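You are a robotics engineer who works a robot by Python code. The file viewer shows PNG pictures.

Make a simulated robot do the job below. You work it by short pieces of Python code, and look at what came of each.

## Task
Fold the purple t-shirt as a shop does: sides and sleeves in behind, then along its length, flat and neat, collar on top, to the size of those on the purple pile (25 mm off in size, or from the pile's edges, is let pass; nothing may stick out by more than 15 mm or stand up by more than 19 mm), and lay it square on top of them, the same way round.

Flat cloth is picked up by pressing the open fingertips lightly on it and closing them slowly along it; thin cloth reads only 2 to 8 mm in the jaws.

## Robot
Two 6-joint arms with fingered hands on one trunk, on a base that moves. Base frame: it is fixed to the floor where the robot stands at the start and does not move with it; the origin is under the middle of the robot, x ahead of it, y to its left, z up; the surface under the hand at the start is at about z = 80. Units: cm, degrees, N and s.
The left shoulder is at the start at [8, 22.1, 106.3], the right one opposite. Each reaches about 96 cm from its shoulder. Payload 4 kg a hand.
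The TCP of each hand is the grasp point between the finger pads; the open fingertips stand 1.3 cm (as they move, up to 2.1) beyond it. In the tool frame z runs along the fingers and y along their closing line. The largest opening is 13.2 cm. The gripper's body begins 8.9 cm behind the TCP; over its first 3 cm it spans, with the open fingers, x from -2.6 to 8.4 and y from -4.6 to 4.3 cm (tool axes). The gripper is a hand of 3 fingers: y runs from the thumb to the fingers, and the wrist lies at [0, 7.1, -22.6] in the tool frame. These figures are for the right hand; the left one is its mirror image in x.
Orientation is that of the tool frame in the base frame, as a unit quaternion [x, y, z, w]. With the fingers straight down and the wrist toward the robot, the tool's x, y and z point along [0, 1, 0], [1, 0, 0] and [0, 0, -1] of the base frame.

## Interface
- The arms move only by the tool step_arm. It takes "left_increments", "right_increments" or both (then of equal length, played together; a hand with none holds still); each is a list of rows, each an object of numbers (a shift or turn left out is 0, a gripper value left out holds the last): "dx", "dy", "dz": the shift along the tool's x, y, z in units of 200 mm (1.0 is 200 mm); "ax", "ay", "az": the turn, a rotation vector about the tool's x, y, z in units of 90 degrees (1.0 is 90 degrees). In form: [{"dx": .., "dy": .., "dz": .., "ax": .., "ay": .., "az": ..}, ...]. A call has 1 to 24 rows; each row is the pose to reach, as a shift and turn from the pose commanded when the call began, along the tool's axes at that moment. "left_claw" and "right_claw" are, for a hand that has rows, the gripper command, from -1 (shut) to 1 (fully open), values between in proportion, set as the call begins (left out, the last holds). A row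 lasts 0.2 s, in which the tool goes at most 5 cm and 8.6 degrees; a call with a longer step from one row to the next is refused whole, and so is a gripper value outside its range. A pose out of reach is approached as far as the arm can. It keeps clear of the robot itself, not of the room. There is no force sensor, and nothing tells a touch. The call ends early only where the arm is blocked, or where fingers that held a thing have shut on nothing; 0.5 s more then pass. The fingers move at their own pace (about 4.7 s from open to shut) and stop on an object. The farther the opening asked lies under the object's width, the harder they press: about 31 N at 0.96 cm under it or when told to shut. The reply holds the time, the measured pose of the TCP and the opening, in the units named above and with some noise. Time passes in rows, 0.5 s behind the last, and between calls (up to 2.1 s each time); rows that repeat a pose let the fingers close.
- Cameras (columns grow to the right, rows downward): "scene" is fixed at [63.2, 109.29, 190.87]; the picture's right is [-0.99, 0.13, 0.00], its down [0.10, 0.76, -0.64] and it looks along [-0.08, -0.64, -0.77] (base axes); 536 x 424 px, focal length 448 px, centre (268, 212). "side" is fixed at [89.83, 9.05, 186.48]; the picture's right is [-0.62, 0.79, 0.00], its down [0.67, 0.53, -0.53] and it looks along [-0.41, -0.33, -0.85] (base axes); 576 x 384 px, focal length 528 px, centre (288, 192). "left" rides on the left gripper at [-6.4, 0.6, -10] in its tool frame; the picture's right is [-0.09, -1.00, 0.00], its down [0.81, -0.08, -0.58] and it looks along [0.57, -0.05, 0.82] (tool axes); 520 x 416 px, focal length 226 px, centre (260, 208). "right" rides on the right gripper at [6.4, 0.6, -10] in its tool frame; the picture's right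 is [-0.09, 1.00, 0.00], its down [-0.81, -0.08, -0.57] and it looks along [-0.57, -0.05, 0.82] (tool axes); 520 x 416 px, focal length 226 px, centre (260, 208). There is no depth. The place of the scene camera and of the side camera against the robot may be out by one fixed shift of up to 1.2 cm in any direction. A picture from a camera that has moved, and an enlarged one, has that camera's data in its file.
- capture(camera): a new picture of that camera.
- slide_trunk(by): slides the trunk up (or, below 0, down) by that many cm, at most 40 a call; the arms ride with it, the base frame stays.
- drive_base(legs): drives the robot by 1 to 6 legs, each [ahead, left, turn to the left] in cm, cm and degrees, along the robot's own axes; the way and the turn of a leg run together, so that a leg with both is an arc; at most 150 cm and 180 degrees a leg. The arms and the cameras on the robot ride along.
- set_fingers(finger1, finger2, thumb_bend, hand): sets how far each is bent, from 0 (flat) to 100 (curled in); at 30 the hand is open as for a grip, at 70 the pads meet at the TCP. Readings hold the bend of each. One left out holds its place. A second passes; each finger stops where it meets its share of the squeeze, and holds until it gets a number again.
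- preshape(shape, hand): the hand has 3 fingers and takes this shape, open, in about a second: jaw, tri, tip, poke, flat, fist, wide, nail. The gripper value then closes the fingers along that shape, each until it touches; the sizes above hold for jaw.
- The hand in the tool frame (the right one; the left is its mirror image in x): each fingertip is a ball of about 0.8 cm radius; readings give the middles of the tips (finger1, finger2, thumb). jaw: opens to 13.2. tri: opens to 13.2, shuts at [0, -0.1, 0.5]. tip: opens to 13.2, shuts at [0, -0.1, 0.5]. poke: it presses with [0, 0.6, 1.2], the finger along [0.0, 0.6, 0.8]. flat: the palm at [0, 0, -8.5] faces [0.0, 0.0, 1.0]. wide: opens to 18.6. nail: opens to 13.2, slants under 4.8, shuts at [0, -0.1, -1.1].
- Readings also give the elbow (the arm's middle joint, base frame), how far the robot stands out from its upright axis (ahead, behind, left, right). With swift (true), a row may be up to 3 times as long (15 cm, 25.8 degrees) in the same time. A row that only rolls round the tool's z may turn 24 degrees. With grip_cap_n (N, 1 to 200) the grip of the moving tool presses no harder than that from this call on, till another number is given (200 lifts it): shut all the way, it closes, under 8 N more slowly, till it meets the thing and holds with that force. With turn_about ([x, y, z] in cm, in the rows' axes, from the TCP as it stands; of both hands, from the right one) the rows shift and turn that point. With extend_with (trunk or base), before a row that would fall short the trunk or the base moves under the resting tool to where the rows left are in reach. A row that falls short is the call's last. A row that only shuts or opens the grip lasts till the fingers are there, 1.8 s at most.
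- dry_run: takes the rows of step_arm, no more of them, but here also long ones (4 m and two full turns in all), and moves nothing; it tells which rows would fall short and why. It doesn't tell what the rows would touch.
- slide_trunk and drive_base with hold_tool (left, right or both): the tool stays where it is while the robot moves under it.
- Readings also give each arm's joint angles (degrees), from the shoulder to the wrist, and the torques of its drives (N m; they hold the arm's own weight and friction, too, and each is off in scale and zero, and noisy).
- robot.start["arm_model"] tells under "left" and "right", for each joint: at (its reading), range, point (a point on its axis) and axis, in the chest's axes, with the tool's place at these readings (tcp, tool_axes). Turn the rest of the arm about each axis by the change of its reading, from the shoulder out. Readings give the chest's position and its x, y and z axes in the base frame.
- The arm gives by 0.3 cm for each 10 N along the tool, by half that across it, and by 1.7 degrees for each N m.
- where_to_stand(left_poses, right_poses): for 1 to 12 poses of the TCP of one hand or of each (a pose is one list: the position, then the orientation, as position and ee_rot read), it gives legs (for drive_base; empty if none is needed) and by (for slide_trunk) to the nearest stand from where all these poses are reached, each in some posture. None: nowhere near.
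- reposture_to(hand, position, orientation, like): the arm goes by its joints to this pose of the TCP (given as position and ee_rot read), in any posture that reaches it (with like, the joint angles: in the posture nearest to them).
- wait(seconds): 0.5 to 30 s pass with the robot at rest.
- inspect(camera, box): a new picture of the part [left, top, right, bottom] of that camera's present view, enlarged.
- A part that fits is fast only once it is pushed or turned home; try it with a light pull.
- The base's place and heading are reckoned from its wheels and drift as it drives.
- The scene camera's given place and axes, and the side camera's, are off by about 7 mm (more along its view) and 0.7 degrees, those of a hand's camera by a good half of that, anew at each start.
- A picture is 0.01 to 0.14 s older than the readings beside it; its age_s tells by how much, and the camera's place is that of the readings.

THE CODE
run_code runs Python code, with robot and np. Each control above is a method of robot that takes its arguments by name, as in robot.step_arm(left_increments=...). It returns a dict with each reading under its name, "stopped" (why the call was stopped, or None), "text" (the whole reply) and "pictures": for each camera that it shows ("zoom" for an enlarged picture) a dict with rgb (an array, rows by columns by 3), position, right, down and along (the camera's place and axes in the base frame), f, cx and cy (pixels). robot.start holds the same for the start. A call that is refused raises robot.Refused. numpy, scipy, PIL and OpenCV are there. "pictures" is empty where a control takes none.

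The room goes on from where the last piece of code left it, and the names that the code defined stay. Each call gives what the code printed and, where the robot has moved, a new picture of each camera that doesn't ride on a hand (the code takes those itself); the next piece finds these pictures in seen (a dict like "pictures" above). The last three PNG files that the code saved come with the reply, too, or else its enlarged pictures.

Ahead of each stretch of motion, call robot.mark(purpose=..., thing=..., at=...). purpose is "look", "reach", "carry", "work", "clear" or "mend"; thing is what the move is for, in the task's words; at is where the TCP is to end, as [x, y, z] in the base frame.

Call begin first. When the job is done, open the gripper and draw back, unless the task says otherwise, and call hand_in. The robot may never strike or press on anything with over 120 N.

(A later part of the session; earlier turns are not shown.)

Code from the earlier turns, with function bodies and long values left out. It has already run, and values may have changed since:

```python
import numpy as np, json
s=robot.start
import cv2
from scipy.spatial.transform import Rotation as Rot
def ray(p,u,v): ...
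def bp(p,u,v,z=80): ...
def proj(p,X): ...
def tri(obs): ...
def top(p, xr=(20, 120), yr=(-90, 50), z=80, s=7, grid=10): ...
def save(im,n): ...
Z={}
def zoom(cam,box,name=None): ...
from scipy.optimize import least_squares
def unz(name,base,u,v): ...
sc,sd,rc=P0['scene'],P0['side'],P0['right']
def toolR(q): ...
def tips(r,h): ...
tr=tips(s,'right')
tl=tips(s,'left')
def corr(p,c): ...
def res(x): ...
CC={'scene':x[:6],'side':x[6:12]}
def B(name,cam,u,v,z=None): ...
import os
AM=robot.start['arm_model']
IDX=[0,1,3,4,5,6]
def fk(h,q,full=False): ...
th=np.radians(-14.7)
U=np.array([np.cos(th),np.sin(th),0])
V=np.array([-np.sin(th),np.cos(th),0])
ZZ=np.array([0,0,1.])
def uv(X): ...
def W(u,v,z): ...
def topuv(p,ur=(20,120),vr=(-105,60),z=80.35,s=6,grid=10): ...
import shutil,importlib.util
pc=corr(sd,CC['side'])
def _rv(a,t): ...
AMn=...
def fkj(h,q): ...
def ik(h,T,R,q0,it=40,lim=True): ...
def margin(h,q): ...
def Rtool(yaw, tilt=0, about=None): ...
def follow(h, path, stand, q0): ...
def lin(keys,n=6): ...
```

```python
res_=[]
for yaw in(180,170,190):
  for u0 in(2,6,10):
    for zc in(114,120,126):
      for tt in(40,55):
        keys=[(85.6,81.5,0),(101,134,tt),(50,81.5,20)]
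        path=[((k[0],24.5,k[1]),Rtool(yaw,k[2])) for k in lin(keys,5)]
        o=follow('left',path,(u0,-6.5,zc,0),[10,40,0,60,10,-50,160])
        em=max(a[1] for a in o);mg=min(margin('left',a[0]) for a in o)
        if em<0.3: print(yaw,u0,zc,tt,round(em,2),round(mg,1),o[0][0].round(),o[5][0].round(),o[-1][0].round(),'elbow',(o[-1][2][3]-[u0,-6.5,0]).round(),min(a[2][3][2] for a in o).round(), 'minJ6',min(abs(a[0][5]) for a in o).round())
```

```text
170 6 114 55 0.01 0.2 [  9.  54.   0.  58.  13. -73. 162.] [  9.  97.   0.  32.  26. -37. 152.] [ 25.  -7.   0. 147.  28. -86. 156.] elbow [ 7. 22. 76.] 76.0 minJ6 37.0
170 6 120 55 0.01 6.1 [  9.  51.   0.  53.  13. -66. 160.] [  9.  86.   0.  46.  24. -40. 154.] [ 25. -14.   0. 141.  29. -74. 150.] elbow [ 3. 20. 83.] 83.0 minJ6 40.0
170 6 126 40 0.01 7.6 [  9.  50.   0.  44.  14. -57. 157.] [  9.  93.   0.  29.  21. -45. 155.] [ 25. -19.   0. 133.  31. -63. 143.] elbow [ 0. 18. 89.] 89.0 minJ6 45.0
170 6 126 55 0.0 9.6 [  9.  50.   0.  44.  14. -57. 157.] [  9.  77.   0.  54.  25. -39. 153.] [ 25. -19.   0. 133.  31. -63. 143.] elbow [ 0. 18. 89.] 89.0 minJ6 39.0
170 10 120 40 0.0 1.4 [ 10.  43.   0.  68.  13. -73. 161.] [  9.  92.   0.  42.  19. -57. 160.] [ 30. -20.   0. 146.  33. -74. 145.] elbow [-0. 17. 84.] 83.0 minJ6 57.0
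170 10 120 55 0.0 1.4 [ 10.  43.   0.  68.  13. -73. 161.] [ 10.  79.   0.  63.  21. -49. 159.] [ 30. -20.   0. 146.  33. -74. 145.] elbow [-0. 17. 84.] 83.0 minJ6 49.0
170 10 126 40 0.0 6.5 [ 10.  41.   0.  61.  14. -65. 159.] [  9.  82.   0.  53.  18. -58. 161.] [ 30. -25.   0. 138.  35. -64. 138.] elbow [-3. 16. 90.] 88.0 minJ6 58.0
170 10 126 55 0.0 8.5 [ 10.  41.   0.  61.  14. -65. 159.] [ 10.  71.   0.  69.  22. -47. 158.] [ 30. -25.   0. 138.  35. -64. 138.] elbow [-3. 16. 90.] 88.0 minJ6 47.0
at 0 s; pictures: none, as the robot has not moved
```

```python
RT=np.c_[U,V,ZZ]   # table frame -> base frame
last=dict(robot.start); cmd={}
def meas(h,r=None):
    r=r or last; return RT.T@np.array(r[h+'_position']),RT.T@toolR(r[h+'_ee_rot'])
def sync(*hs):
    for h in hs or('left','right'): cmd[h]=meas(h)
sync()
def chest(r=None):
    r=r or last; return RT.T@np.array(r['chest position']),RT.T@np.array(r['chest axes']).T
def fkw(h,q):
    o,Rc=chest();T,R,pts,_=fkj(h,q);return o+Rc@T,Rc@R,pts@Rc.T+o
def ikw(h,T,R,q0):
    o,Rc=chest();q,e,pts=ik(h,Rc.T@(np.array(T)-o),Rc.T@R,q0);return q,e,pts@Rc.T+o
def rows(h,path):
    T0,R0=cmd[h];out=[]
    for T,R in path:
        d=R0.T@(np.array(T)-T0)/20;a=np.degrees(Rot.from_matrix(R0.T@R).as_rotvec())/90
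        out.append(dict(dx=float(d[0]),dy=float(d[1]),dz=float(d[2]),ax=float(a[0]),ay=float(a[1]),az=float(a[2])))
    return out
def steps(h,path):
    P=[cmd[h]]+list(path)
    return max(np.linalg.norm(np.array(a[0])-b[0]) for a,b in zip(P[:-1],P[1:])),max(np.degrees(Rot.from_matrix(a[1].T@b[1]).magnitude()) for a,b in zip(P[:-1],P[1:]))
def show(r):
    print('t',r['t'],'stopped',r['stopped'],'chest',chest(r)[0].round(1),r['robot x, y, heading'])
    for h in('left','right'):
        T,R=meas(h,r);print(h,T.round(2),'err',(T-cmd[h][0]).round(2),round(np.degrees(Rot.from_matrix(R.T@cmd[h][1]).magnitude()),1),'gap',r[h+'_finger_gap'],'bend',r[h+'_bend'],'tips',r[h+'_fingertips'],'\n   q',r[h+'_joint angles'],'tq',r[h+'_joint torques'])
def go(L=None,Rr=None,cl=None,cr=None,quiet=False,**kw):
    global last
    a={}
    if L is not None:a['left_increments']=rows('left',L)
    if Rr is not None:a['right_increments']=rows('right',Rr)
    if cl is not None:a['left_claw']=cl
    if cr is not None:a['right_claw']=cr
    r=robot.step_arm(**a,**kw);last=r
    if L is not None:cmd['left']=(np.array(L[-1][0],float),L[-1][1])
    if Rr is not None:cmd['right']=(np.array(Rr[-1][0],float),Rr[-1][1])
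    if not quiet or r['stopped']:show(r)
    if r['stopped']: print(r['text']); sync()
    return r
def dry(L=None,Rr=None):
    a={}
    if L is not None:a['left_increments']=rows('left',L)
    if Rr is not None:a['right_increments']=rows('right',Rr)
    r=robot.dry_run(**a);print(r['text']);return r
from scipy.interpolate import CubicSpline,PchipInterpolator
def ease(n): t=np.arange(1,n+1)/n;return 0.5*t+0.5*(3*t**2-2*t**3)
def jpath(h,qs,n,ts=None):
    qs=np.array(qs,float);ts=np.linspace(0,1,len(qs)) if ts is None else ts
    f=PchipInterpolator(ts,qs);T0,R0,_=fkw(h,qs[0]);dT=cmd[h][0]-T0;dR=cmd[h][1]@R0.T
    out=[]
    for t in ease(n):
        T,R,pts=fkw(h,f(t));out.append((T+dT,dR@R))
    return out,[f(t) for t in ease(n)]
q0=last['left_joint angles']
pl,ql=jpath('left',[q0,[42,22,0,96,-28,-112,-44],[38,18,0,112,-15,-95,-10],[30,26,0,112,0,-78,45]],18,[0,.25,.6,1])
print(steps('left',pl))
for (T,R),q in zip(pl,ql):
    pts=fkw('left',q)[2]
    print(T.round(1),'f',(T+R@[0,8.2,1]).round(1),'th',(T+R@[0,-8.3,1]).round(1),'el',pts[3].round(),'wr',pts[5].round())
dry(L=pl)
```

```text
(np.float64(3.8005495586188), np.float64(10.769224734529704))
[33.1 79.1 66.2] f [40.9 81.  68.1] th [25.6 78.  62.5] el [16. 44. 78.] wr [34. 71. 89.]
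[32. 78. 65.] f [39.8 79.9 66.9] th [24.6 76.9 61.3] el [15. 42. 76.] wr [33. 69. 87.]
[31.  76.8 63.9] f [38.8 78.7 66. ] th [23.7 75.7 60.1] el [14. 41. 75.] wr [32. 68. 86.]
[30.3 75.7 63.3] f [38.  77.7 65.6] th [23.  74.7 59.3] el [13. 39. 74.] wr [30. 66. 85.]
[30.1 75.2 63.7] f [37.7 77.  66.3] th [23.  74.3 59.4] el [12. 38. 73.] wr [30. 65. 85.]
[30.6 75.3 65.4] f [38.  77.1 68.6] th [23.7 74.6 60.7] el [12. 38. 73.] wr [29. 64. 86.]
[31.8 75.8 68. ] f [38.8 77.4 72.1] th [25.4 75.4 62.6] el [11. 37. 72.] wr [28. 63. 88.]
[33.4 76.2 71.3] f [39.7 77.7 76.4] th [27.9 76.2 65. ] el [11. 36. 72.] wr [28. 61. 89.]
[35.1 76.5 74.7] f [40.5 77.8 80.9] th [30.7 76.7 67.6] el [11. 36. 72.] wr [28. 60. 90.]
[36.7 76.6 77.4] f [40.9 77.8 84.4] th [33.4 76.9 69.7] el [11. 36. 72.] wr [28. 59. 91.]
[38.  76.6 78.9] f [41.2 78.  86.4] th [35.8 76.9 70.8] el [11. 35. 72.] wr [29. 58. 91.]
[39.4 76.7 80.6] f [41.4 78.2 88.5] th [38.3 76.9 72.3] el [12. 35. 72.] wr [30. 58. 91.]
[40.7 76.7 82.6] f [41.4 78.4 90.7] th [40.9 76.8 74.3] el [13. 36. 72.] wr [31. 57. 92.]
[41.9 76.7 84.7] f [41.4 78.5 92.7] th [43.4 76.6 76.5] el [13. 36. 73.] wr [32. 57. 93.]
[43.1 76.5 86.7] f [41.3 78.5 94.5] th [45.7 76.4 78.8] el [14. 36. 73.] wr [32. 56. 94.]
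[44.2 76.3 88.6] f [41.3 78.4 96. ] th [47.8 76.  81.1] el [15. 37. 73.] wr [33. 56. 95.]
[45.1 76.  90.2] f [41.3 78.3 97.2] th [49.6 75.5 83.2] el [16. 37. 74.] wr [34. 56. 96.]
[45.8 75.7 91.5] f [41.4 78.1 98. ] th [51.  75.1 84.9] el [16. 37. 74.] wr [35. 55. 97.]
every row is in reach
left fingertips at the last pose, as now bent (base frame): [[60.7, 63.8, 98.2], [59.1, 64.8, 96.8], [67.5, 59.3, 85.7]]
at 0 s; pictures: scene, side
```

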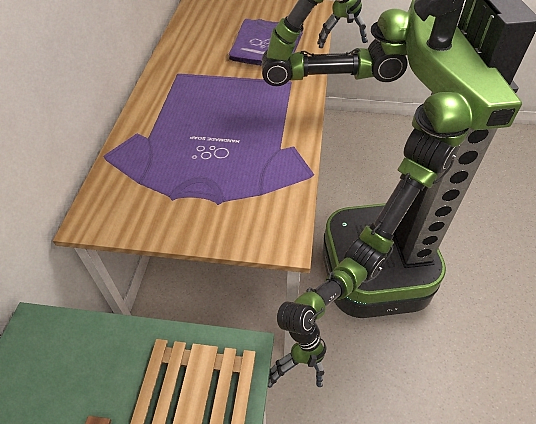

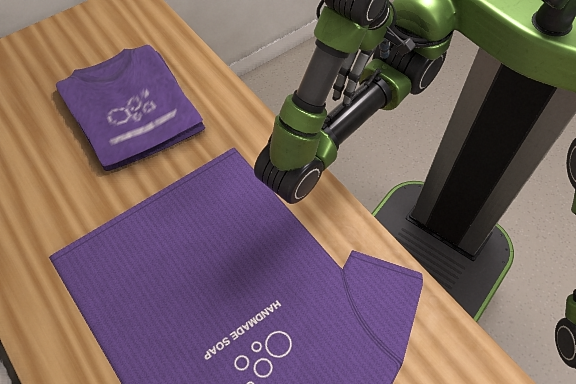

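```python
pl,ql=jpath('left',[q0,[43,22,0,96,-28,-113,-44],[42,4,0,126,-22,-112,-28]],12,[0,.45,1])
print(steps('left',pl))
for (T,R),q in zip(pl,ql):
    pts=fkw('left',q)[2]
    print(T.round(1),'f',(T+R@[0,8.2,1]).round(1),'th',(T+R@[0,-8.3,1]).round(1),'el',pts[3].round(),'wr',pts[5].round())
r=dry(L=pl)
```

```text
(np.float64(1.8445093832759223), np.float64(4.1430540148885875))
[33.3 79.5 66.6] f [41.1 81.4 68.5] th [25.9 78.4 62.9] el [16. 44. 78.] wr [34. 71. 89.]
[32.4 78.9 65.7] f [40.2 80.9 67.7] th [25.  77.8 62. ] el [15. 43. 77.] wr [33. 70. 88.]
[31.4 78.2 65. ] f [39.1 80.1 67.1] th [24.  77.1 61.1] el [14. 42. 76.] wr [32. 69. 87.]
[30.3 77.2 64.3] f [38.  79.2 66.6] th [23.1 76.1 60.3] el [13. 41. 75.] wr [31. 68. 86.]
[29.4 76.  64. ] f [37.  78.1 66.5] th [22.3 74.9 59.8] el [12. 39. 74.] wr [29. 66. 86.]
[28.7 74.6 63.9] f [36.2 76.7 66.7] th [21.7 73.6 59.5] el [11. 37. 72.] wr [28. 64. 86.]
[28.  73.3 64.3] f [35.3 75.4 67.5] th [21.2 72.2 59.6] el [10. 36. 72.] wr [27. 62. 86.]
[27.3 71.9 65.1] f [34.4 74.1 68.7] th [20.8 70.9 60. ] el [ 9. 34. 71.] wr [25. 60. 86.]
[26.7 70.6 66.2] f [33.6 72.9 70.2] th [20.5 69.5 60.7] el [ 8. 32. 70.] wr [24. 58. 86.]
[26.2 69.4 67.5] f [32.7 71.7 71.9] th [20.3 68.3 61.7] el [ 7. 31. 70.] wr [23. 56. 87.]
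[25.7 68.2 68.7] f [32.  70.6 73.5] th [20.1 67.2 62.6] el [ 6. 30. 69.] wr [22. 54. 88.]
[25.4 67.4 69.7] f [31.4 69.8 74.8] th [20.1 66.3 63.4] el [ 6. 29. 69.] wr [21. 53. 88.]
every row is in reach
left fingertips at the last pose, as now bent (base frame): [[47.7, 58.1, 74.2], [46.6, 60.1, 75.2], [36.4, 58.7, 64.4]]
at 0 s; pictures: scene, side
```

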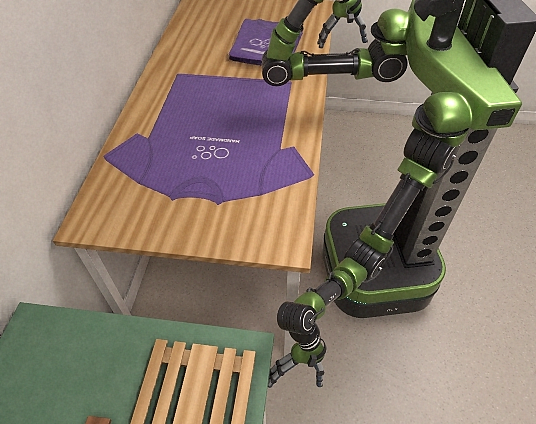

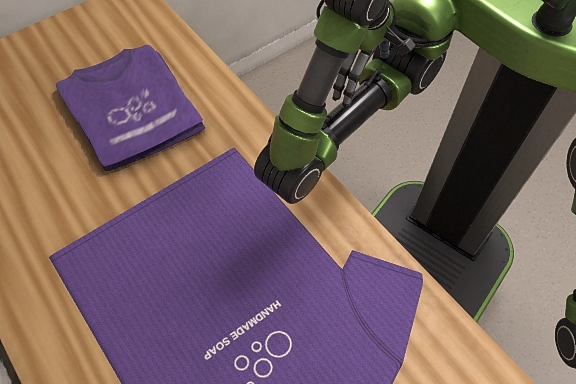

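```python
pl,ql=jpath('left',[q0,[43,20,0,100,-28,-113,-44],[42,7,0,131,-20,-109,-28],[38,16,0,136,-8,-96,5]],14,[0,.3,.65,1])
print(steps('left',pl))
for (T,R),q in zip(pl,ql):
    pts=fkw('left',q)[2]
    print(T.round(1),'f',(T+R@[0,8.2,1]).round(1),'th',(T+R@[0,-8.3,1]).round(1),'el',pts[3].round(),'wr',pts[5].round())
r=dry(L=pl)
```

```text
(np.float64(4.092502841162891), np.float64(9.179310852606381))
[32.9 79.1 66.2] f [40.7 81.1 68.1] th [25.5 78.  62.5] el [16. 44. 78.] wr [34. 71. 89.]
[31.6 78.1 65.1] f [39.3 80.1 67.1] th [24.2 77.  61.3] el [14. 42. 76.] wr [32. 69. 87.]
[30.2 76.8 64.3] f [37.9 78.9 66.5] th [23.  75.7 60.3] el [13. 40. 75.] wr [31. 68. 86.]
[29.1 75.5 64.2] f [36.7 77.5 66.8] th [22.  74.5 60. ] el [12. 39. 73.] wr [29. 66. 86.]
[28.4 74.2 65.1] f [35.8 76.1 68.2] th [21.5 73.3 60.5] el [11. 37. 72.] wr [27. 63. 86.]
[27.8 72.5 67.6] f [34.9 74.3 71.4] th [21.3 71.9 62.4] el [ 9. 34. 71.] wr [25. 60. 88.]
[27.3 70.7 71.2] f [33.9 72.3 75.9] th [21.4 70.4 65.2] el [ 8. 32. 70.] wr [23. 56. 90.]
[27.1 69.2 74.9] f [33.  70.7 80.4] th [22.  69.3 68.3] el [ 7. 31. 70.] wr [21. 53. 92.]
[27.6 68.9 77.6] f [32.8 70.2 83.9] th [23.2 69.1 70.5] el [ 7. 30. 70.] wr [21. 52. 93.]
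[28.6 69.2 80.6] f [33.  70.3 87.5] th [25.2 69.7 73. ] el [ 7. 31. 70.] wr [21. 51. 94.]
[29.9 69.6 84.2] f [33.3 70.5 91.7] th [27.5 70.4 76.3] el [ 8. 31. 70.] wr [21. 50. 95.]
[31.2 70.1 88.1] f [33.4 70.7 96. ] th [30.  71.2 79.9] el [ 9. 32. 70.] wr [21. 50. 97.]
[32.4 70.4 91.8] f [ 33.4  70.7 100. ] th [32.3 71.8 83.5] el [10. 33. 71.] wr [22. 50. 98.]
[33.2 70.6 94.9] f [ 33.3  70.8 103.1] th [34.1 72.3 86.7] el [11. 35. 71.] wr [ 22.  50. 100.]
every row is in reach
left fingertips at the last pose, as now bent (base frame): [[50.6, 58.8, 102.4], [48.8, 60.4, 102.4], [50.8, 60.7, 87.6]]
at 0 s; pictures: scene, side
```

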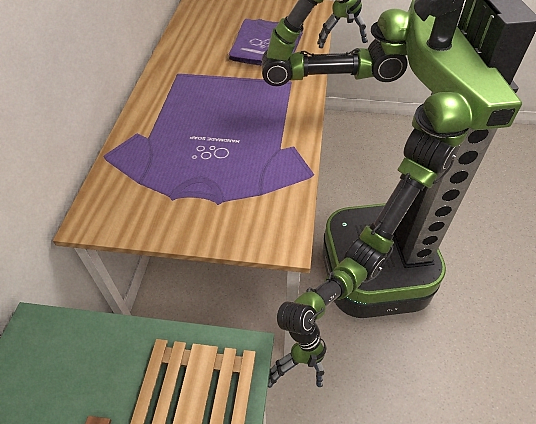

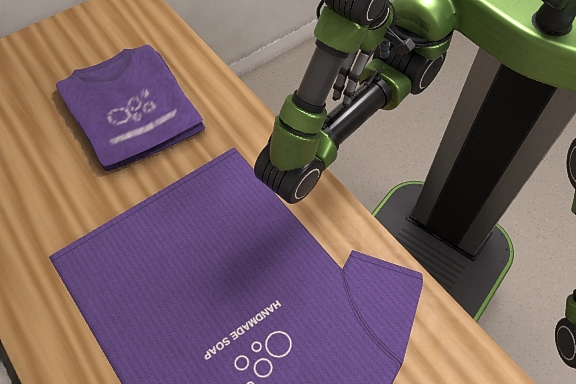

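```python
pl,ql=jpath('left',[q0,[43,20,0,100,-28,-113,-44],[42,7,0,131,-20,-109,-28],[38,16,0,136,-8,-96,5]],16,[0,.3,.65,1])
print(steps('left',pl))
def mark(purpose,thing,at): robot.mark(purpose=purpose,thing=thing,at=[float(round(a,1)) for a in RT@np.array(at,float)])
mark('reach','purple t-shirt',(85.7,24.5,81.5))
r=go(L=pl,cl=-0.24)
if not r['stopped']:
    last=robot.slide_trunk(by=20);sync();show(last)
    last=robot.drive_base(legs=[[4.9,-7.7,-14.6]]);sync();show(last)
```

```text
(np.float64(3.5885219565501414), np.float64(8.049873052900235))
t 4.5 stopped None chest [2.000e-01 1.000e-01 1.063e+02] [0.28, 0.5, -0.1]
left [33.16 70.56 94.96] err [-0.07 -0.06  0.08] 0.1 gap 5.02 bend [55.0, 55.0, 55.0] tips [[-1.27, 3.34, 0.46], [1.14, 3.21, 0.56], [-0.03, -3.39, 0.41]] 
   q [38.1, 15.8, 0.0, 136.2, -8.1, -96.1, 4.8] tq [-0.22, 11.61, 0.16, 4.07, -0.09, 0.91, 0.08]
right [ 29.36 -17.23 112.94] err [ 0.02 -0.03 -0.02] 0.1 gap 13.18 bend [30.0, 30.0, 30.0] tips [[1.2, 7.38, 0.54], [-1.24, 7.39, 0.49], [0.02, -7.49, 0.39]] 
   q [5.2, 81.5, 0.0, 130.2, 3.5, 108.4, -2.8] tq [0.18, 13.4, -0.27, -4.96, 0.03, -0.66, 0.14]
t 7.3 stopped None chest [3.000e-01 1.000e-01 1.262e+02] [0.28, 0.5, -0.1]
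left [ 33.16  70.51 114.87] err [0. 0. 0.] 0.0 gap 5.02 bend [55.0, 55.0, 55.0] tips [[-1.27, 3.34, 0.46], [1.14, 3.21, 0.56], [-0.03, -3.39, 0.41]] 
   q [38.0, 15.7, 0.0, 136.3, -8.1, -96.1, 4.8] tq [-0.19, 12.46, 0.43, 4.12, -0.09, 0.88, 0.1]
right [ 29.36 -17.26 132.82] err [0. 0. 0.] 0.0 gap 13.18 bend [30.0, 30.0, 30.0] tips [[1.2, 7.38, 0.54], [-1.24, 7.39, 0.49], [0.02, -7.49, 0.39]] 
   q [5.2, 81.4, 0.0, 130.4, 3.6, 108.4, -2.8] tq [0.22, 14.17, 0.05, -5.23, 0.0, -0.47, 0.16]
t 9.4 stopped None chest [  6.1  -6.9 126.2] [3.78, -8.31, -14.8]
left [ 55.86  52.79 114.96] err [0. 0. 0.] 0.0 gap 5.02 bend [55.0, 55.0, 55.0] tips [[-1.27, 3.34, 0.46], [1.14, 3.21, 0.56], [-0.03, -3.39, 0.41]] 
   q [38.1, 15.8, 0.0, 136.4, -8.1, -96.3, 4.8] tq [-0.13, 11.98, -0.22, 3.79, -0.05, 1.03, -0.03]
right [ 29.84 -31.09 132.94] err [0. 0. 0.] 0.0 gap 13.18 bend [30.0, 30.0, 30.0] tips [[1.2, 7.38, 0.54], [-1.24, 7.39, 0.49], [0.02, -7.49, 0.39]] 
   q [5.3, 81.6, 0.0, 130.2, 3.6, 108.4, -2.8] tq [0.05, 13.03, -0.05, -5.04, 0.01, -0.63, 0.26]
at 9 s; pictures: scene, side
```

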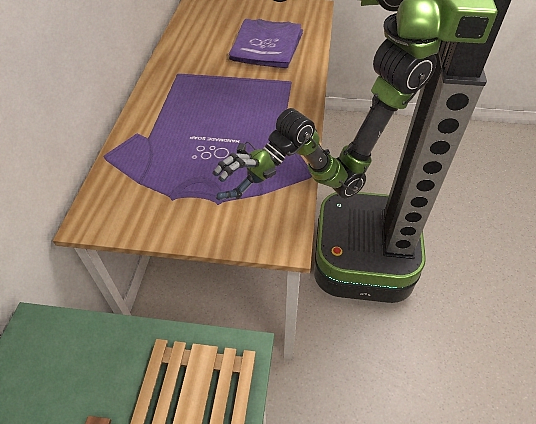

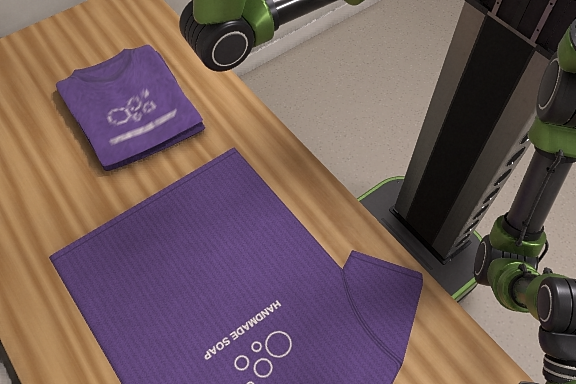

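```python
p=zoom('scene',[220,8,312,80],'sc_pile2')
p=zoom('scene',[200,135,290,206],'sc_lh2')
RL0=Rtool(172);RR0=Rtool(188)
qL,e,_=ikw('left',(84,24.5,95),RL0,[9,50,0,44,14,-57,157]);print(qL.round(),e)
qR,e,_=ikw('right',(84,-37.3,95),RR0,[-9,50,0,44,-14,-57,-157]);print(qR.round(),e)
print(ikw('left',(85.7,24.5,81.5),RL0,qL)[:2],ikw('right',(85.7,-37.3,81.5),RR0,qR)[:2])
pl,ql=jpath('left',[last['left_joint angles'],qL],40)
pr,qr=jpath('right',[last['right_joint angles'],qR],40)
print(steps('left',pl),steps('right',pr))
for i in range(0,40,3):print(pl[i][0].round(),pr[i][0].round(),qr[i].round())
```

```text
[  9.  51.   0.  65.  11. -78. 164.] 0.0014870535628008668
[   8.   52.    0.   64.   11.  -77. -172.] 12.577664145468882
(array([  9.17557773,  50.216119  ,   0.        ,  44.20877692,
        13.09496847, -56.42966011, 159.4204871 ]), np.float64(0.003479723140036778)) (array([   8.08983452,   52.25411564,    0.        ,   41.38935125,
         12.53163327,  -55.45242287, -172.        ]), np.float64(15.159792487331332))
(np.float64(1.7200154434105002), np.float64(4.645227738250541)) (np.float64(5.999288130859271), np.float64(10.243845916554429))
[ 56.  53. 115.] [ 29. -31. 134.] [  5.  81.   0. 129.   4. 106.  -5.]
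[ 58.  54. 114.] [ 26. -29. 137.] [  5.  80.   0. 126.   4.  97. -14.]
[ 60.  54. 113.] [ 24. -28. 142.] [  6.  78.   0. 122.   5.  85. -24.]
[ 63.  54. 112.] [ 25. -27. 150.] [  6.  76.   0. 117.   5.  71. -37.]
[ 66.  54. 110.] [ 30. -26. 160.] [  6.  73.   0. 111.   6.  55. -51.]
[ 69.  53. 107.] [ 41. -26. 167.] [  6.  71.   0. 105.   6.  39. -66.]
[ 72.  51. 105.] [ 57. -26. 170.] [  7.  68.   0.  99.   7.  21. -82.]
[ 75.  48. 102.] [ 74. -27. 165.] [  7.  65.   0.  93.   8.   4. -98.]
[ 77.  44. 100.] [ 87. -29. 154.] [   7.   62.    0.   87.    8.  -13. -114.]
[79. 40. 98.] [ 95. -30. 138.] [   7.   60.    0.   81.    9.  -30. -128.]
[81. 36. 96.] [ 97. -31. 123.] [   8.   58.    0.   75.    9.  -45. -142.]
[83. 31. 95.] [ 94. -32. 110.] [   8.   55.    0.   71.   10.  -58. -154.]
[84. 28. 95.] [ 89. -33. 101.] [   8.   54.    0.   67.   10.  -69. -164.]
[84. 25. 95.] [ 85. -34.  96.] [   8.   52.    0.   64.   11.  -77. -172.]
at 9 s; pictures: sc_pile2.png, sc_lh2.png
```

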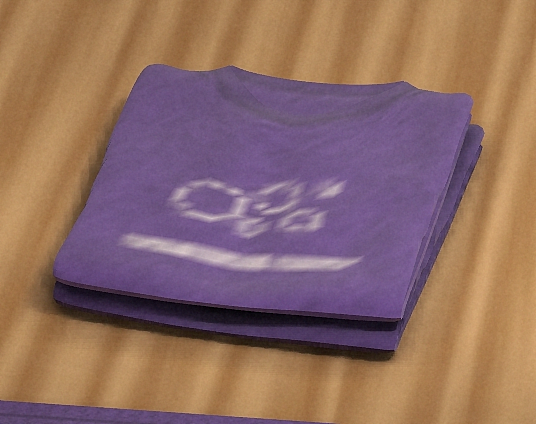

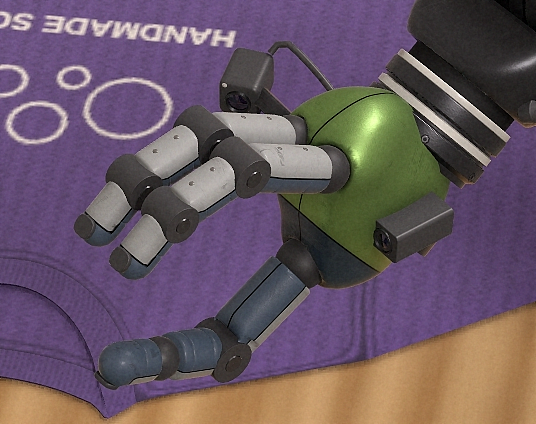

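```python
qR,e,_=ikw('right',(84,-37.3,95),RR0,[9,50,0,44,14,-57,157]);print(qR.round(),e)
q0r=last['right_joint angles']
pr,qr=jpath('right',[q0r,[6,62,0,105,4,72,35],[7,50,0,80,6,0,95],qR],44,[0,.3,.62,1])
pl,ql=jpath('left',[last['left_joint angles'],qL],44)
print(steps('left',pl),steps('right',pr))
for i in range(0,44,3):print(pr[i][0].round(),qr[i].round(),fkw('right',qr[i])[2][[3,5]].round().tolist())
r=dry(L=pl[1::2],Rr=pr[1::2])
print({k:v for k,v in r.items() if k not in('pictures','text')})
```

```text
[  8.  51.   0.  65.  11. -78. 165.] 0.0015363885922752292
(np.float64(1.5632217360898366), np.float64(4.222902549116442)) (np.float64(6.299874799895659), np.float64(11.862650846371068))
[ 30. -31. 133.] [  5.  81.   0. 129.   4. 108.  -2.] [[51.0, -33.0, 124.0], [38.0, -31.0, 155.0]]
[ 30. -32. 134.] [  5.  77.   0. 125.   4. 104.   3.] [[51.0, -33.0, 122.0], [41.0, -32.0, 155.0]]
[ 29. -33. 137.] [  6.  73.   0. 120.   4.  98.  10.] [[51.0, -33.0, 119.0], [46.0, -32.0, 153.0]]
[ 30. -35. 141.] [  6.  69.   0. 115.   4.  90.  18.] [[50.0, -33.0, 116.0], [52.0, -33.0, 151.0]]
[ 34. -37. 146.] [  6.  64.   0. 109.   4.  79.  28.] [[49.0, -33.0, 113.0], [57.0, -34.0, 147.0]]
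[ 41. -39. 151.] [  6.  60.   0. 102.   4.  67.  40.] [[48.0, -33.0, 111.0], [62.0, -34.0, 143.0]]
[ 54. -42. 155.] [ 6. 56.  0. 95.  4. 49. 55.] [[47.0, -33.0, 109.0], [66.0, -35.0, 137.0]]
[ 71. -45. 152.] [ 7. 52.  0. 88.  5. 28. 72.] [[46.0, -33.0, 106.0], [70.0, -36.0, 130.0]]
[ 86. -47. 142.] [ 7. 50.  0. 82.  6.  8. 88.] [[45.0, -33.0, 105.0], [72.0, -36.0, 125.0]]
[ 94. -47. 130.] [  7.  50.   0.  78.   6. -10. 104.] [[45.0, -33.0, 105.0], [74.0, -37.0, 123.0]]
[ 97. -46. 118.] [  7.  50.   0.  74.   7. -27. 119.] [[45.0, -33.0, 105.0], [75.0, -37.0, 121.0]]
[ 96. -44. 108.] [  8.  50.   0.  71.   8. -42. 132.] [[45.0, -33.0, 105.0], [76.0, -37.0, 119.0]]
[ 93. -42. 101.] [  8.  50.   0.  68.   9. -56. 144.] [[45.0, -33.0, 105.0], [76.0, -38.0, 118.0]]
[ 89. -39.  97.] [  8.  51.   0.  67.  10. -67. 155.] [[45.0, -33.0, 105.0], [77.0, -38.0, 118.0]]
[ 85. -38.  95.] [  8.  51.   0.  66.  10. -76. 163.] [[45.0, -34.0, 106.0], [77.0, -38.0, 118.0]]
right hand would fall short: row 1, 2, 3, 13, 14 (row 1: the arm would meet the robot's body; short by 0.4 cm and 4.0 degrees; another posture of the arm reaches the last pose; with extend_with the robot looks for a place from which the rows are in reach)
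left fingertips at the last pose, as now bent (base frame): [[85.2, 4.7, 94.3], [84.2, 2.5, 94.3], [90.9, 1.0, 94.4]]
right fingertips at the last pose, as now bent (base frame): [[64.5, -57.8, 94.5], [64.8, -55.4, 94.5], [79.5, -58.3, 94.6]]
{'stopped': None, 'right hand would fall short': "row 1, 2, 3, 13, 14 (row 1: the arm would meet the robot's body; short by 0.4 cm and 4.0 degrees; another posture of the arm reaches the last pose; with extend_with the robot looks for a place from which the rows are in reach)", 'left fingertips at the last pose, as now bent (base frame)': [[85.2, 4.7, 94.3], [84.2, 2.5, 94.3], [90.9, 1.0, 94.4]], 'right fingertips at the last pose, as now bent (base frame)': [[64.5, -57.8, 94.5], [64.8, -55.4, 94.5], [79.5, -58.3, 94.6]]}
at 9 s; pictures: scene, side
```

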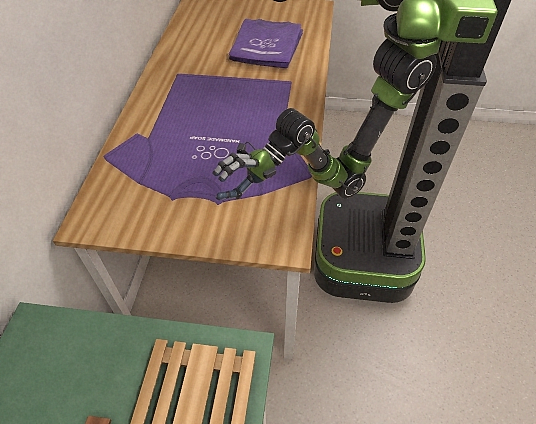

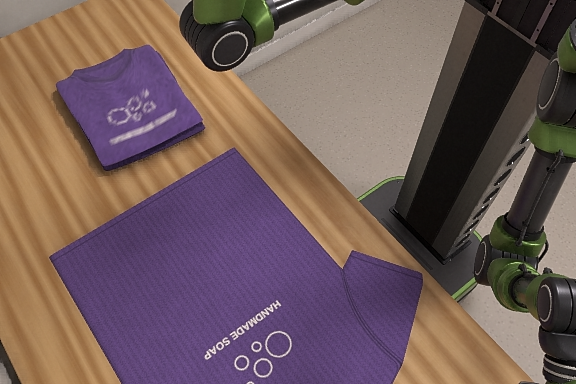

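```python
def resample(h,qs,ts,maxd=4.6,maxa=8.0,n=None):
    f=PchipInterpolator(ts,np.array(qs,float));T0,R0,_=fkw(h,qs[0]);dT=cmd[h][0]-T0;dR=cmd[h][1]@R0.T
    tt=np.linspace(0,1,300);Ps=[fkw(h,f(t))[:2] for t in tt]
    c=np.r_[0,np.cumsum([max(np.linalg.norm(a[0]-b[0])/maxd,np.degrees(Rot.from_matrix(a[1].T@b[1]).magnitude())/maxa) for a,b in zip(Ps[:-1],Ps[1:])])]
    n=n or int(np.ceil(c[-1]))
    t2=np.interp(np.arange(1,n+1)/n*c[-1],c,tt)
    return [(fkw(h,f(t))[0]+dT,dR@fkw(h,f(t))[1]) for t in t2],[f(t) for t in t2]
for via in ([[6,72,0,108,4,104,0],[7,55,0,86,4,62,60],[7,50,0,74,5,0,120]],[[6,72,0,108,3,104,0],[7,55,0,86,1,55,80],[7,50,0,74,0,0,110],]):
    pr,qr=resample('right',[q0r]+via+[qR],[0,.15,.42,.7,1])
    print(len(pr),steps('right',pr),[p_[0].round().tolist() for p_ in pr[::4]])
    r=dry(Rr=pr[:24])
    r=dry(Rr=pr[::-2][::-1])
```

```text
42 (np.float64(3.8418206368334817), np.float64(7.954832807020116)) [[31.0, -31.0, 134.0], [36.0, -33.0, 139.0], [40.0, -36.0, 142.0], [47.0, -40.0, 147.0], [57.0, -44.0, 150.0], [71.0, -46.0, 149.0], [84.0, -47.0, 142.0], [94.0, -47.0, 131.0], [98.0, -45.0, 117.0], [95.0, -42.0, 104.0], [87.0, -38.0, 96.0]]
every row is in reach
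right fingertips at the last pose, as now bent (base frame): [[62.5, -71.2, 140.3], [64.7, -71.7, 139.5], [69.4, -61.9, 149.8]]
right hand would fall short: row 15, 16 (row 15: the arm is stretched; short by 6.7 cm and 317.0 degrees; another posture of the arm reaches the last pose; with extend_with the robot looks for a place from which the rows are in reach)
right fingertips at the last pose, as now bent (base frame): [[64.5, -57.8, 94.5], [64.8, -55.4, 94.5], [79.5, -58.3, 94.6]]
43 (np.float64(4.196713866443696), np.float64(7.878530476226424)) [[31.0, -31.0, 134.0], [36.0, -32.0, 139.0], [39.0, -36.0, 143.0], [44.0, -40.0, 148.0], [54.0, -43.0, 152.0], [68.0, -45.0, 152.0], [82.0, -47.0, 145.0], [93.0, -47.0, 132.0], [97.0, -47.0, 118.0], [95.0, -44.0, 106.0], [89.0, -40.0, 97.0]]
every row is in reach
right fingertips at the last pose, as now bent (base frame): [[60.3, -69.7, 143.0], [62.5, -70.4, 142.3], [67.2, -60.1, 152.1]]
right hand would fall short: row 15 (row 15: the arm is stretched; short by 7.3 cm and 317.0 degrees; another posture of the arm reaches the last pose; with extend_with the robot looks for a place from which the rows are in reach)
right fingertips at the last pose, as now bent (base frame): [[64.5, -57.8, 94.5], [64.8, -55.4, 94.5], [79.5, -58.3, 94.6]]
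at 9 s; pictures: scene, side
```

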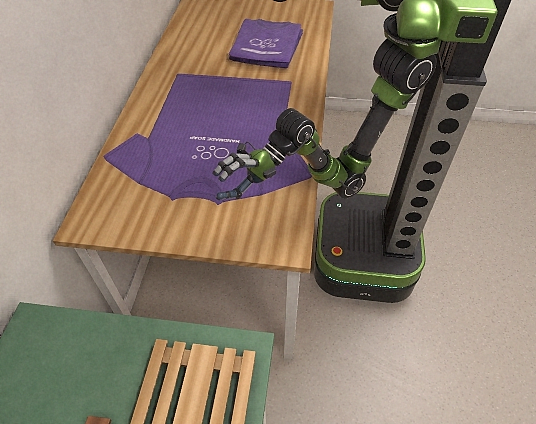

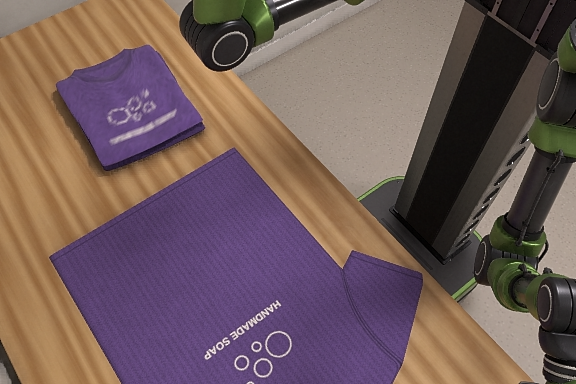

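```python
pr,qr=resample('right',[q0r,[6,72,0,108,4,104,0],[7,55,0,86,4,62,60],[7,50,0,74,5,0,120],qR],[0,.15,.42,.7,1],n=42)
pl,ql=jpath('left',[last['left_joint angles'],qL],42)
mark('reach','purple t-shirt, far fold line at shoulder and hem',(85.7,-37.3,81.5))
r=go(L=pl[:21],Rr=pr[:21],cr=-0.24)
if not r['stopped']:
    r=go(L=pl[21:],Rr=pr[21:])
def cap(c): return robot.capture(camera=c)['pictures'][c]
H1={c:cap(c) for c in('left','right')}
save(np.hstack([H1['left']['rgb'],H1['right']['rgb']]),'c.png')
```

```text
t 15.0 stopped None chest [  6.3  -6.9 126.2] [3.79, -8.3, -14.8]
left [ 72.89  50.07 103.78] err [ 0.02 -0.06  0.03] 0.4 gap 5.02 bend [55.0, 55.0, 55.0] tips [[-1.27, 3.34, 0.46], [1.14, 3.21, 0.56], [-0.03, -3.39, 0.41]] 
   q [23.7, 33.7, 0.0, 100.9, 1.5, -87.5, 84.5] tq [0.01, 18.53, -0.41, 5.91, -0.12, 0.74, 0.0]
right [ 70.86 -46.38 149.06] err [-0.17 -0.2   0.08] 0.2 gap 4.97 bend [55.0, 55.0, 55.0] tips [[1.15, 3.23, 0.57], [-1.11, 3.32, 0.47], [-0.03, -3.43, 0.47]] 
   q [7.1, 52.4, 0.0, 82.8, 4.4, 43.4, 79.6] tq [0.53, 18.01, -0.01, 4.3, -0.11, -0.25, 0.15]
t 20.4 stopped None chest [  6.4  -7.  126.2] [3.79, -8.3, -14.8]
left [84.31 24.5  94.83] err [ 0.03 -0.07 -0.01] 0.4 gap 5.02 bend [55.0, 55.0, 55.0] tips [[-1.27, 3.34, 0.46], [1.14, 3.21, 0.56], [-0.03, -3.39, 0.41]] 
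   q [9.4, 51.1, 0.0, 65.7, 11.4, -78.3, 163.8] tq [-0.12, 23.9, -0.65, 6.25, 0.15, 0.54, 0.06]
right [ 84.28 -37.31  95.  ] err [-0.05 -0.13  0.07] 0.2 gap 4.99 bend [55.0, 55.0, 55.0] tips [[1.15, 3.23, 0.57], [-1.11, 3.32, 0.47], [-0.03, -3.43, 0.47]] 
   q [8.3, 51.2, 0.0, 66.0, 10.9, -78.6, 165.0] tq [-0.48, 20.56, 0.03, 5.52, -0.02, 0.49, 0.19]
at 20 s; pictures: scene, side, c.png
```

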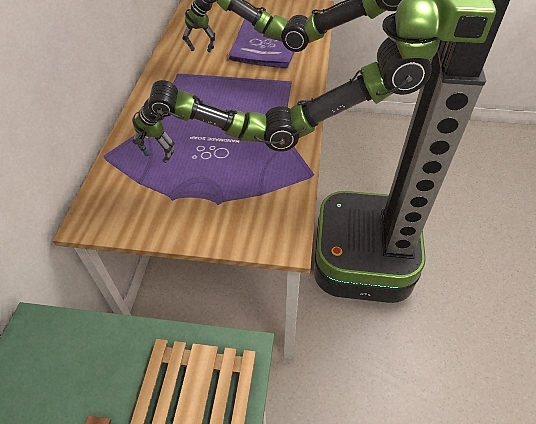

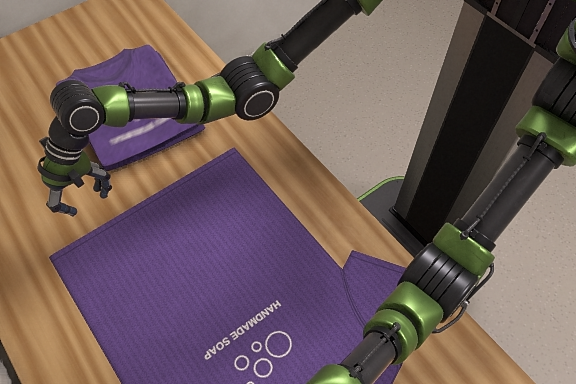

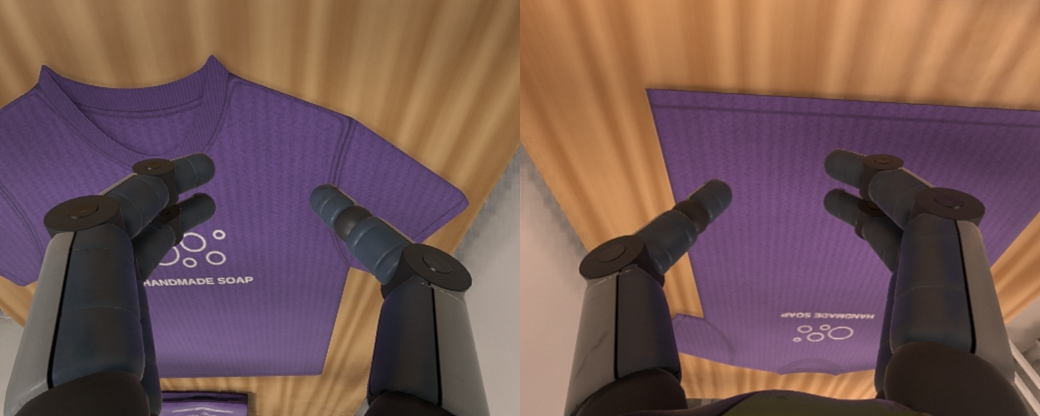

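```python
R1=last
p=zoom('left',[20,30,260,222],'l_a');p=zoom('left',[260,90,500,282],'l_b');p=zoom('left',[130,200,380,400],'l_c')
```

```text
at 20 s; pictures: l_a.png, l_b.png, l_c.png
```

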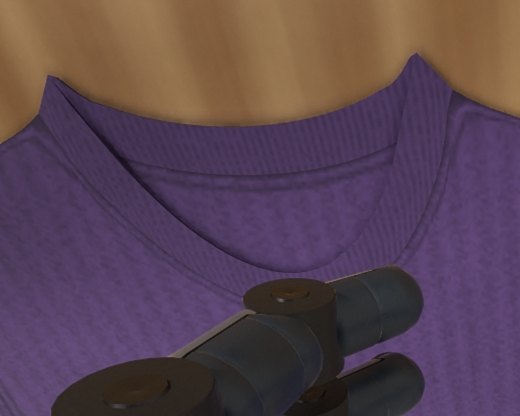

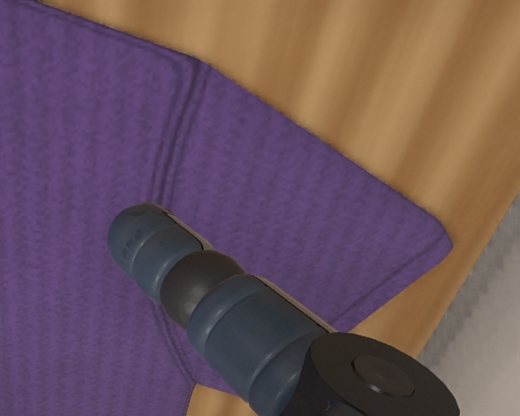

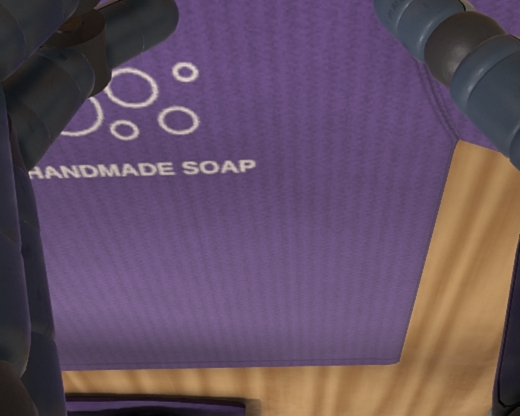

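```python
p=zoom('right',[110,60,370,268],'r_a');p=zoom('right',[140,230,360,406],'r_b');p=zoom('side',[30,150,150,280],'sd_rh2')
```

```text
at 20 s; pictures: r_a.png, r_b.png, sd_rh2.png
```

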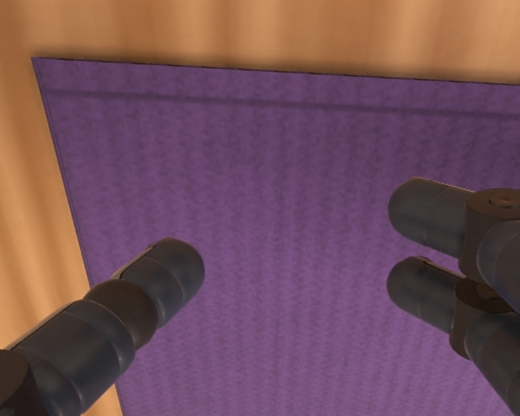

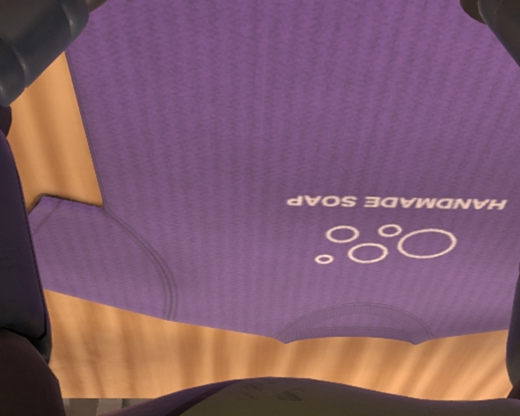

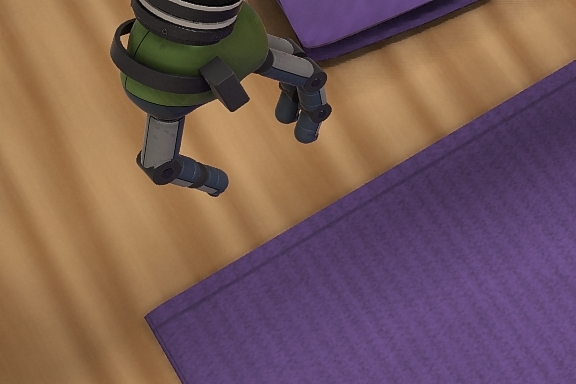

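```python
p=zoom('scene',[110,100,200,171],'sc_lh3');p=zoom('scene',[160,0,250,71],'sc_rh3')
for nm,h in(('sc_lh3','left'),('sc_rh3','right')):
    print([proj(corr(Z[nm],CC['scene']),X).round() for X in tips(R1,h)])
print([proj(corr(Z['sd_rh2'],CC['side']),X).round() for X in tips(R1,'right')])
print([proj(Z['r_a'],X).round() for X in tips(R1,'right')],[proj(Z['l_a'],X).round() for X in tips(R1,'left')],proj(Z['l_b'],tips(R1,'left')[2]))
```

```text
[array([324., 355.]), array([341., 326.]), array([217., 315.])]
[array([294., 284.]), array([292., 301.]), array([194., 294.])]
[array([287., 116.]), array([306., 133.]), array([215., 184.])]
[array([427., 220.]), array([426., 295.]), array([179., 282.])] [array([380., 295.]), array([392., 379.]), array([653., 364.])] [133.04355543 234.49479362]
at 20 s; pictures: sc_lh3.png, sc_rh3.png
```

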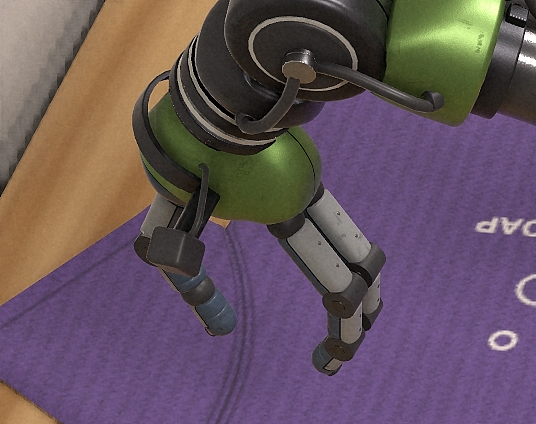

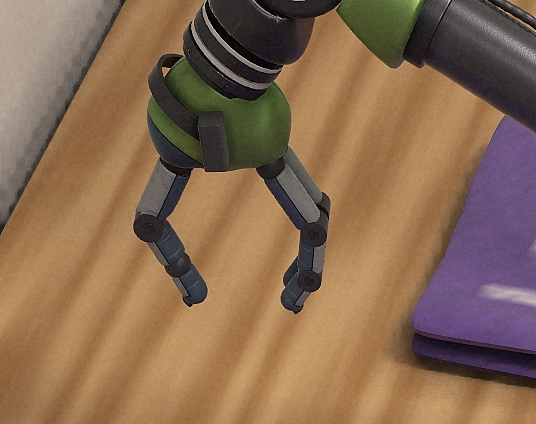

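```python
def corrh(p,c,Rt):
    # c: shift (tool frame) and turn (tool frame)
    return corr(p,np.r_[Rt@c[:3],Rt@c[3:6]])
ZC={'sc':'scene','sd':'side'}
F={ # feature: [(zoomname,u,v)]
'hemfar':[('sc1',338,57),('sd2',24,348),('r_a',32,57),('l_c',399,363),('sd_rh2',144,317)],
'pitnear':[('sc2',311,121),('sd1',366,108)],
'pitfar':[('sc1',220,321),('l_b',196,383),('l_c',458,139),('r_b',103,206)],
'sl_lo_far':[('sc1',175,302),('r_b',43,195)],
'sl_hi_far':[('sc1',36,398),('l_b',453,245)],
'sl_lo_near':[('sc2',366,108),('sd1',389,63)],
'sl_hi_near':[('sc2',451,227),('sd1',558,119)],
'sh_near':[('sc2',231,311),('sd1',510,338)],
'sh_far':[('l_b',205,62),('r_b',169,321)],
'col_far':[('sc_collar',121,379),('l_a',416,52),('r_b',285,344)],
'col_near':[('sc_collar',367,403),('l_a',49,74),('r_b',416,345)],
'c_big':[('sc_collar',383,124),('sd1',212,289),('r_b',427,243.5)],
'c_s':[('sc_collar',334,96.5),('sd1',159.5,294.5),('l_c',124,130),('r_b',390,231)],
'c_m':[('sc_collar',272,99),('sd1',124,333),('l_c',178.5,121),('r_b',342.5,234)],
'c_l':[('sc_collar',301,137),('sd1',175,345),('l_c',131.5,88),('r_b',368,253)],
'c_t':[('sc_collar',238,145),('l_c',185,72),('r_b',324,259)],
'hemnear':[('sd2',533,47),('r1',174,368)],
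}
FP={'p_bf':[('sd_pile',207,348),('sc_pile2',54,277)],'p_bn':[('sd_pile',461,232),('sc_pile2',402,318),('r_pile',191,105)],
'p_tf':[('sd_pile',87,136),('sc_pile2',148,65),('r_pile',316,358)],'p_tn':[('sd_pile',325,37),('sc_pile2',471,95),('r_pile',73,326)],
'p_cf':[('sd_pile',134,101),('sc_pile2',231,66),('r_pile',249,355)],'p_cn':[('sd_pile',263,47),('sc_pile2',405,81),('r_pile',120,339)]}
t1r=tips(R1,'right');t1l=tips(R1,'left')
K=[('sc_rh',tr[0],143,311,0),('sc_rh',tr[1],130,287,0),('sc_rh',tr[2],433,276,0),('sd_rh',tr[0],248,303,0),('sd_rh',tr[1],199,275,0),('sd_rh',tr[2],428,73,0),('sc_lh',tl[2],343,364,0),('sc_lh',tl[1],153,365,0),
('sd_rh2',t1r[0],286,113,1),('sd_rh2',t1r[1],306,131,1),('sd_rh2',t1r[2],216,182,1),('sc_rh3',t1r[1],292,299,1),('sc_rh3',t1r[2],195,292,1),('sc_lh3',t1l[0],326,358,1),('sc_lh3',t1l[2],221,320,1),
('r_a',t1r[0],418,208,1),('r_a',t1r[1],414,284,1),('r_a',t1r[2],175,267,1),('l_a',t1l[0],390,299,1),('l_a',t1l[1],396,382,1),('l_b',t1l[2],139,234,1)]
def drift(X,d):
    X=np.array(X,float);c=np.array([2,-4,0.]);return Rot.from_euler('z',d[2],degrees=True).apply(X-c)+c+np.r_[d[:2],0]
def camof(n,x):
    p=Z[n]
    if n.startswith('sc'):return corr(p,x[:6]),p['f']/448.3
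    if n.startswith('sd'):return corr(p,x[6:12]),p['f']/527.5
    if n in('r1','r_pile'):
        q=corrh(p,x[18:24],toolR(s['right_ee_rot']));q['position']=drift(q['position'],x[24:27])
        for k in('right','down','along'):q[k]=Rot.from_euler('z',x[26],degrees=True).apply(q[k])
        return q,p['f']/226.3
    if n.startswith('l'):return corrh(p,x[12:18],toolR(R1['left_ee_rot'])),p['f']/226.3
    return corrh(p,x[18:24],toolR(R1['right_ee_rot'])),p['f']/226.3
fn=list(F);pn=list(FP)
def res(x):
    C={n:camof(n,x) for n in Z};r=[x[:3]/0.9,x[3:6]/0.5,x[6:9]/0.9,x[9:12]/0.5,x[12:15]/0.25,x[15:18]/0.3,x[18:21]/0.25,x[21:24]/0.3,x[24:27]/0.25]
    for n,X,u_,v_,ep in K:
        c,k=C[n];r.append((proj(c,X if ep else drift(X,x[24:27]))-(u_,v_))/k/(0.5 if n[0]=='s' else 1.5))
    for i,f_ in enumerate(fn):
        X=np.r_[x[28+2*i:30+2*i],x[27]]
        for n,u_,v_ in F[f_]:
            c,k=C[n];r.append((proj(c,X)-(u_,v_))/k/(0.3 if f_.startswith('c_') else 0.7))
    o=28+2*len(fn)
    for i,f_ in enumerate(pn):
        for n,u_,v_ in FP[f_]:
            c,k=C[n];r.append((proj(c,x[o+3*i:o+3*i+3])-(u_,v_))/k/1.0)
    return np.concatenate(r)
x0=np.r_[CC['scene'],CC['side'],np.zeros(15),80.3,np.concatenate([bp(Z[F[k][0][0]],*F[k][0][1:])[:2] for k in fn]),np.concatenate([bp(Z[FP[k][0][0]],*FP[k][0][1:],z=83) for k in pn])]
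f=least_squares(res,x0);x=f.x;sg=np.sqrt(np.diag(np.linalg.inv(f.jac.T@f.jac)))
np.set_printoptions(suppress=True,linewidth=160)
print(f.cost,len(f.fun));print(x[:28].round(2));print(sg[:30].round(2))
for i,k in enumerate(fn):print(k,uv(x[28+2*i:30+2*i]).round(2))
o=28+2*len(fn)
for i,k in enumerate(pn):print(k,uv(x[o+3*i:o+3*i+3]).round(2),x[o+3*i+2].round(2))
CC={'scene':x[:6],'side':x[6:12],'left':x[12:18],'right':x[18:24]};zt=x[27]
def fix(p,cam,r=None):
    if cam in('scene','side'):return corr(p,CC[cam])
    return corrh(p,CC[cam],toolR((r or last)[cam+'_ee_rot']))
save(topuv(fix(H1['left'],'left'),ur=(55,115),vr=(-5,40),z=zt,s=12,grid=5),'a.png')
save(topuv(fix(H1['right'],'right'),ur=(55,115),vr=(-50,-5),z=zt,s=12,grid=5),'b.png')
```

```text
29.093188867460512 201
[ 1.28 -0.06  1.66  0.58 -0.73  0.33  0.54 -0.45  1.33  0.34 -0.1  -0.3   0.02  0.21  0.01  0.07 -0.32 -0.19 -0.25  0.19 -0.3   0.15  0.02 -0.18  0.1  -0.03
 -0.09 80.62]
[0.39 0.23 0.32 0.12 0.13 0.1  0.38 0.31 0.21 0.15 0.2  0.1  0.07 0.06 0.1  0.17 0.14 0.12 0.06 0.06 0.1  0.15 0.11 0.09 0.09 0.13 0.1  0.07 0.08 0.09]
hemfar [ 97.25 -39.61]
pitnear [47.46  2.12]
pitfar [97.42  2.09]
sl_lo_far [102.18   0.03]
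sl_hi_far [110.39  13.67]
sl_lo_near [42.82 -0.03]
sl_hi_near [34.3  13.52]
sh_near [51.3  24.98]
sh_far [93.8  24.81]
col_far [80.21 30.91]
col_near [64.76 30.89]
c_big [68.45  6.72]
c_s [72.25  4.45]
c_m [76.45  5.22]
c_l [73.67  8.6 ]
c_t [77.66  9.93]
hemnear [ 47.59 -39.45]
p_bf [ 76.63 -52.19] 83.26
p_bn [ 50.06 -49.84] 82.97
p_tf [ 74.35 -83.22] 83.76
p_tn [ 47.61 -80.82] 84.06
p_cf [ 68.14 -85.91] 82.73
p_cn [ 53.44 -84.56] 83.0
at 20 s; pictures: a.png, b.png
```

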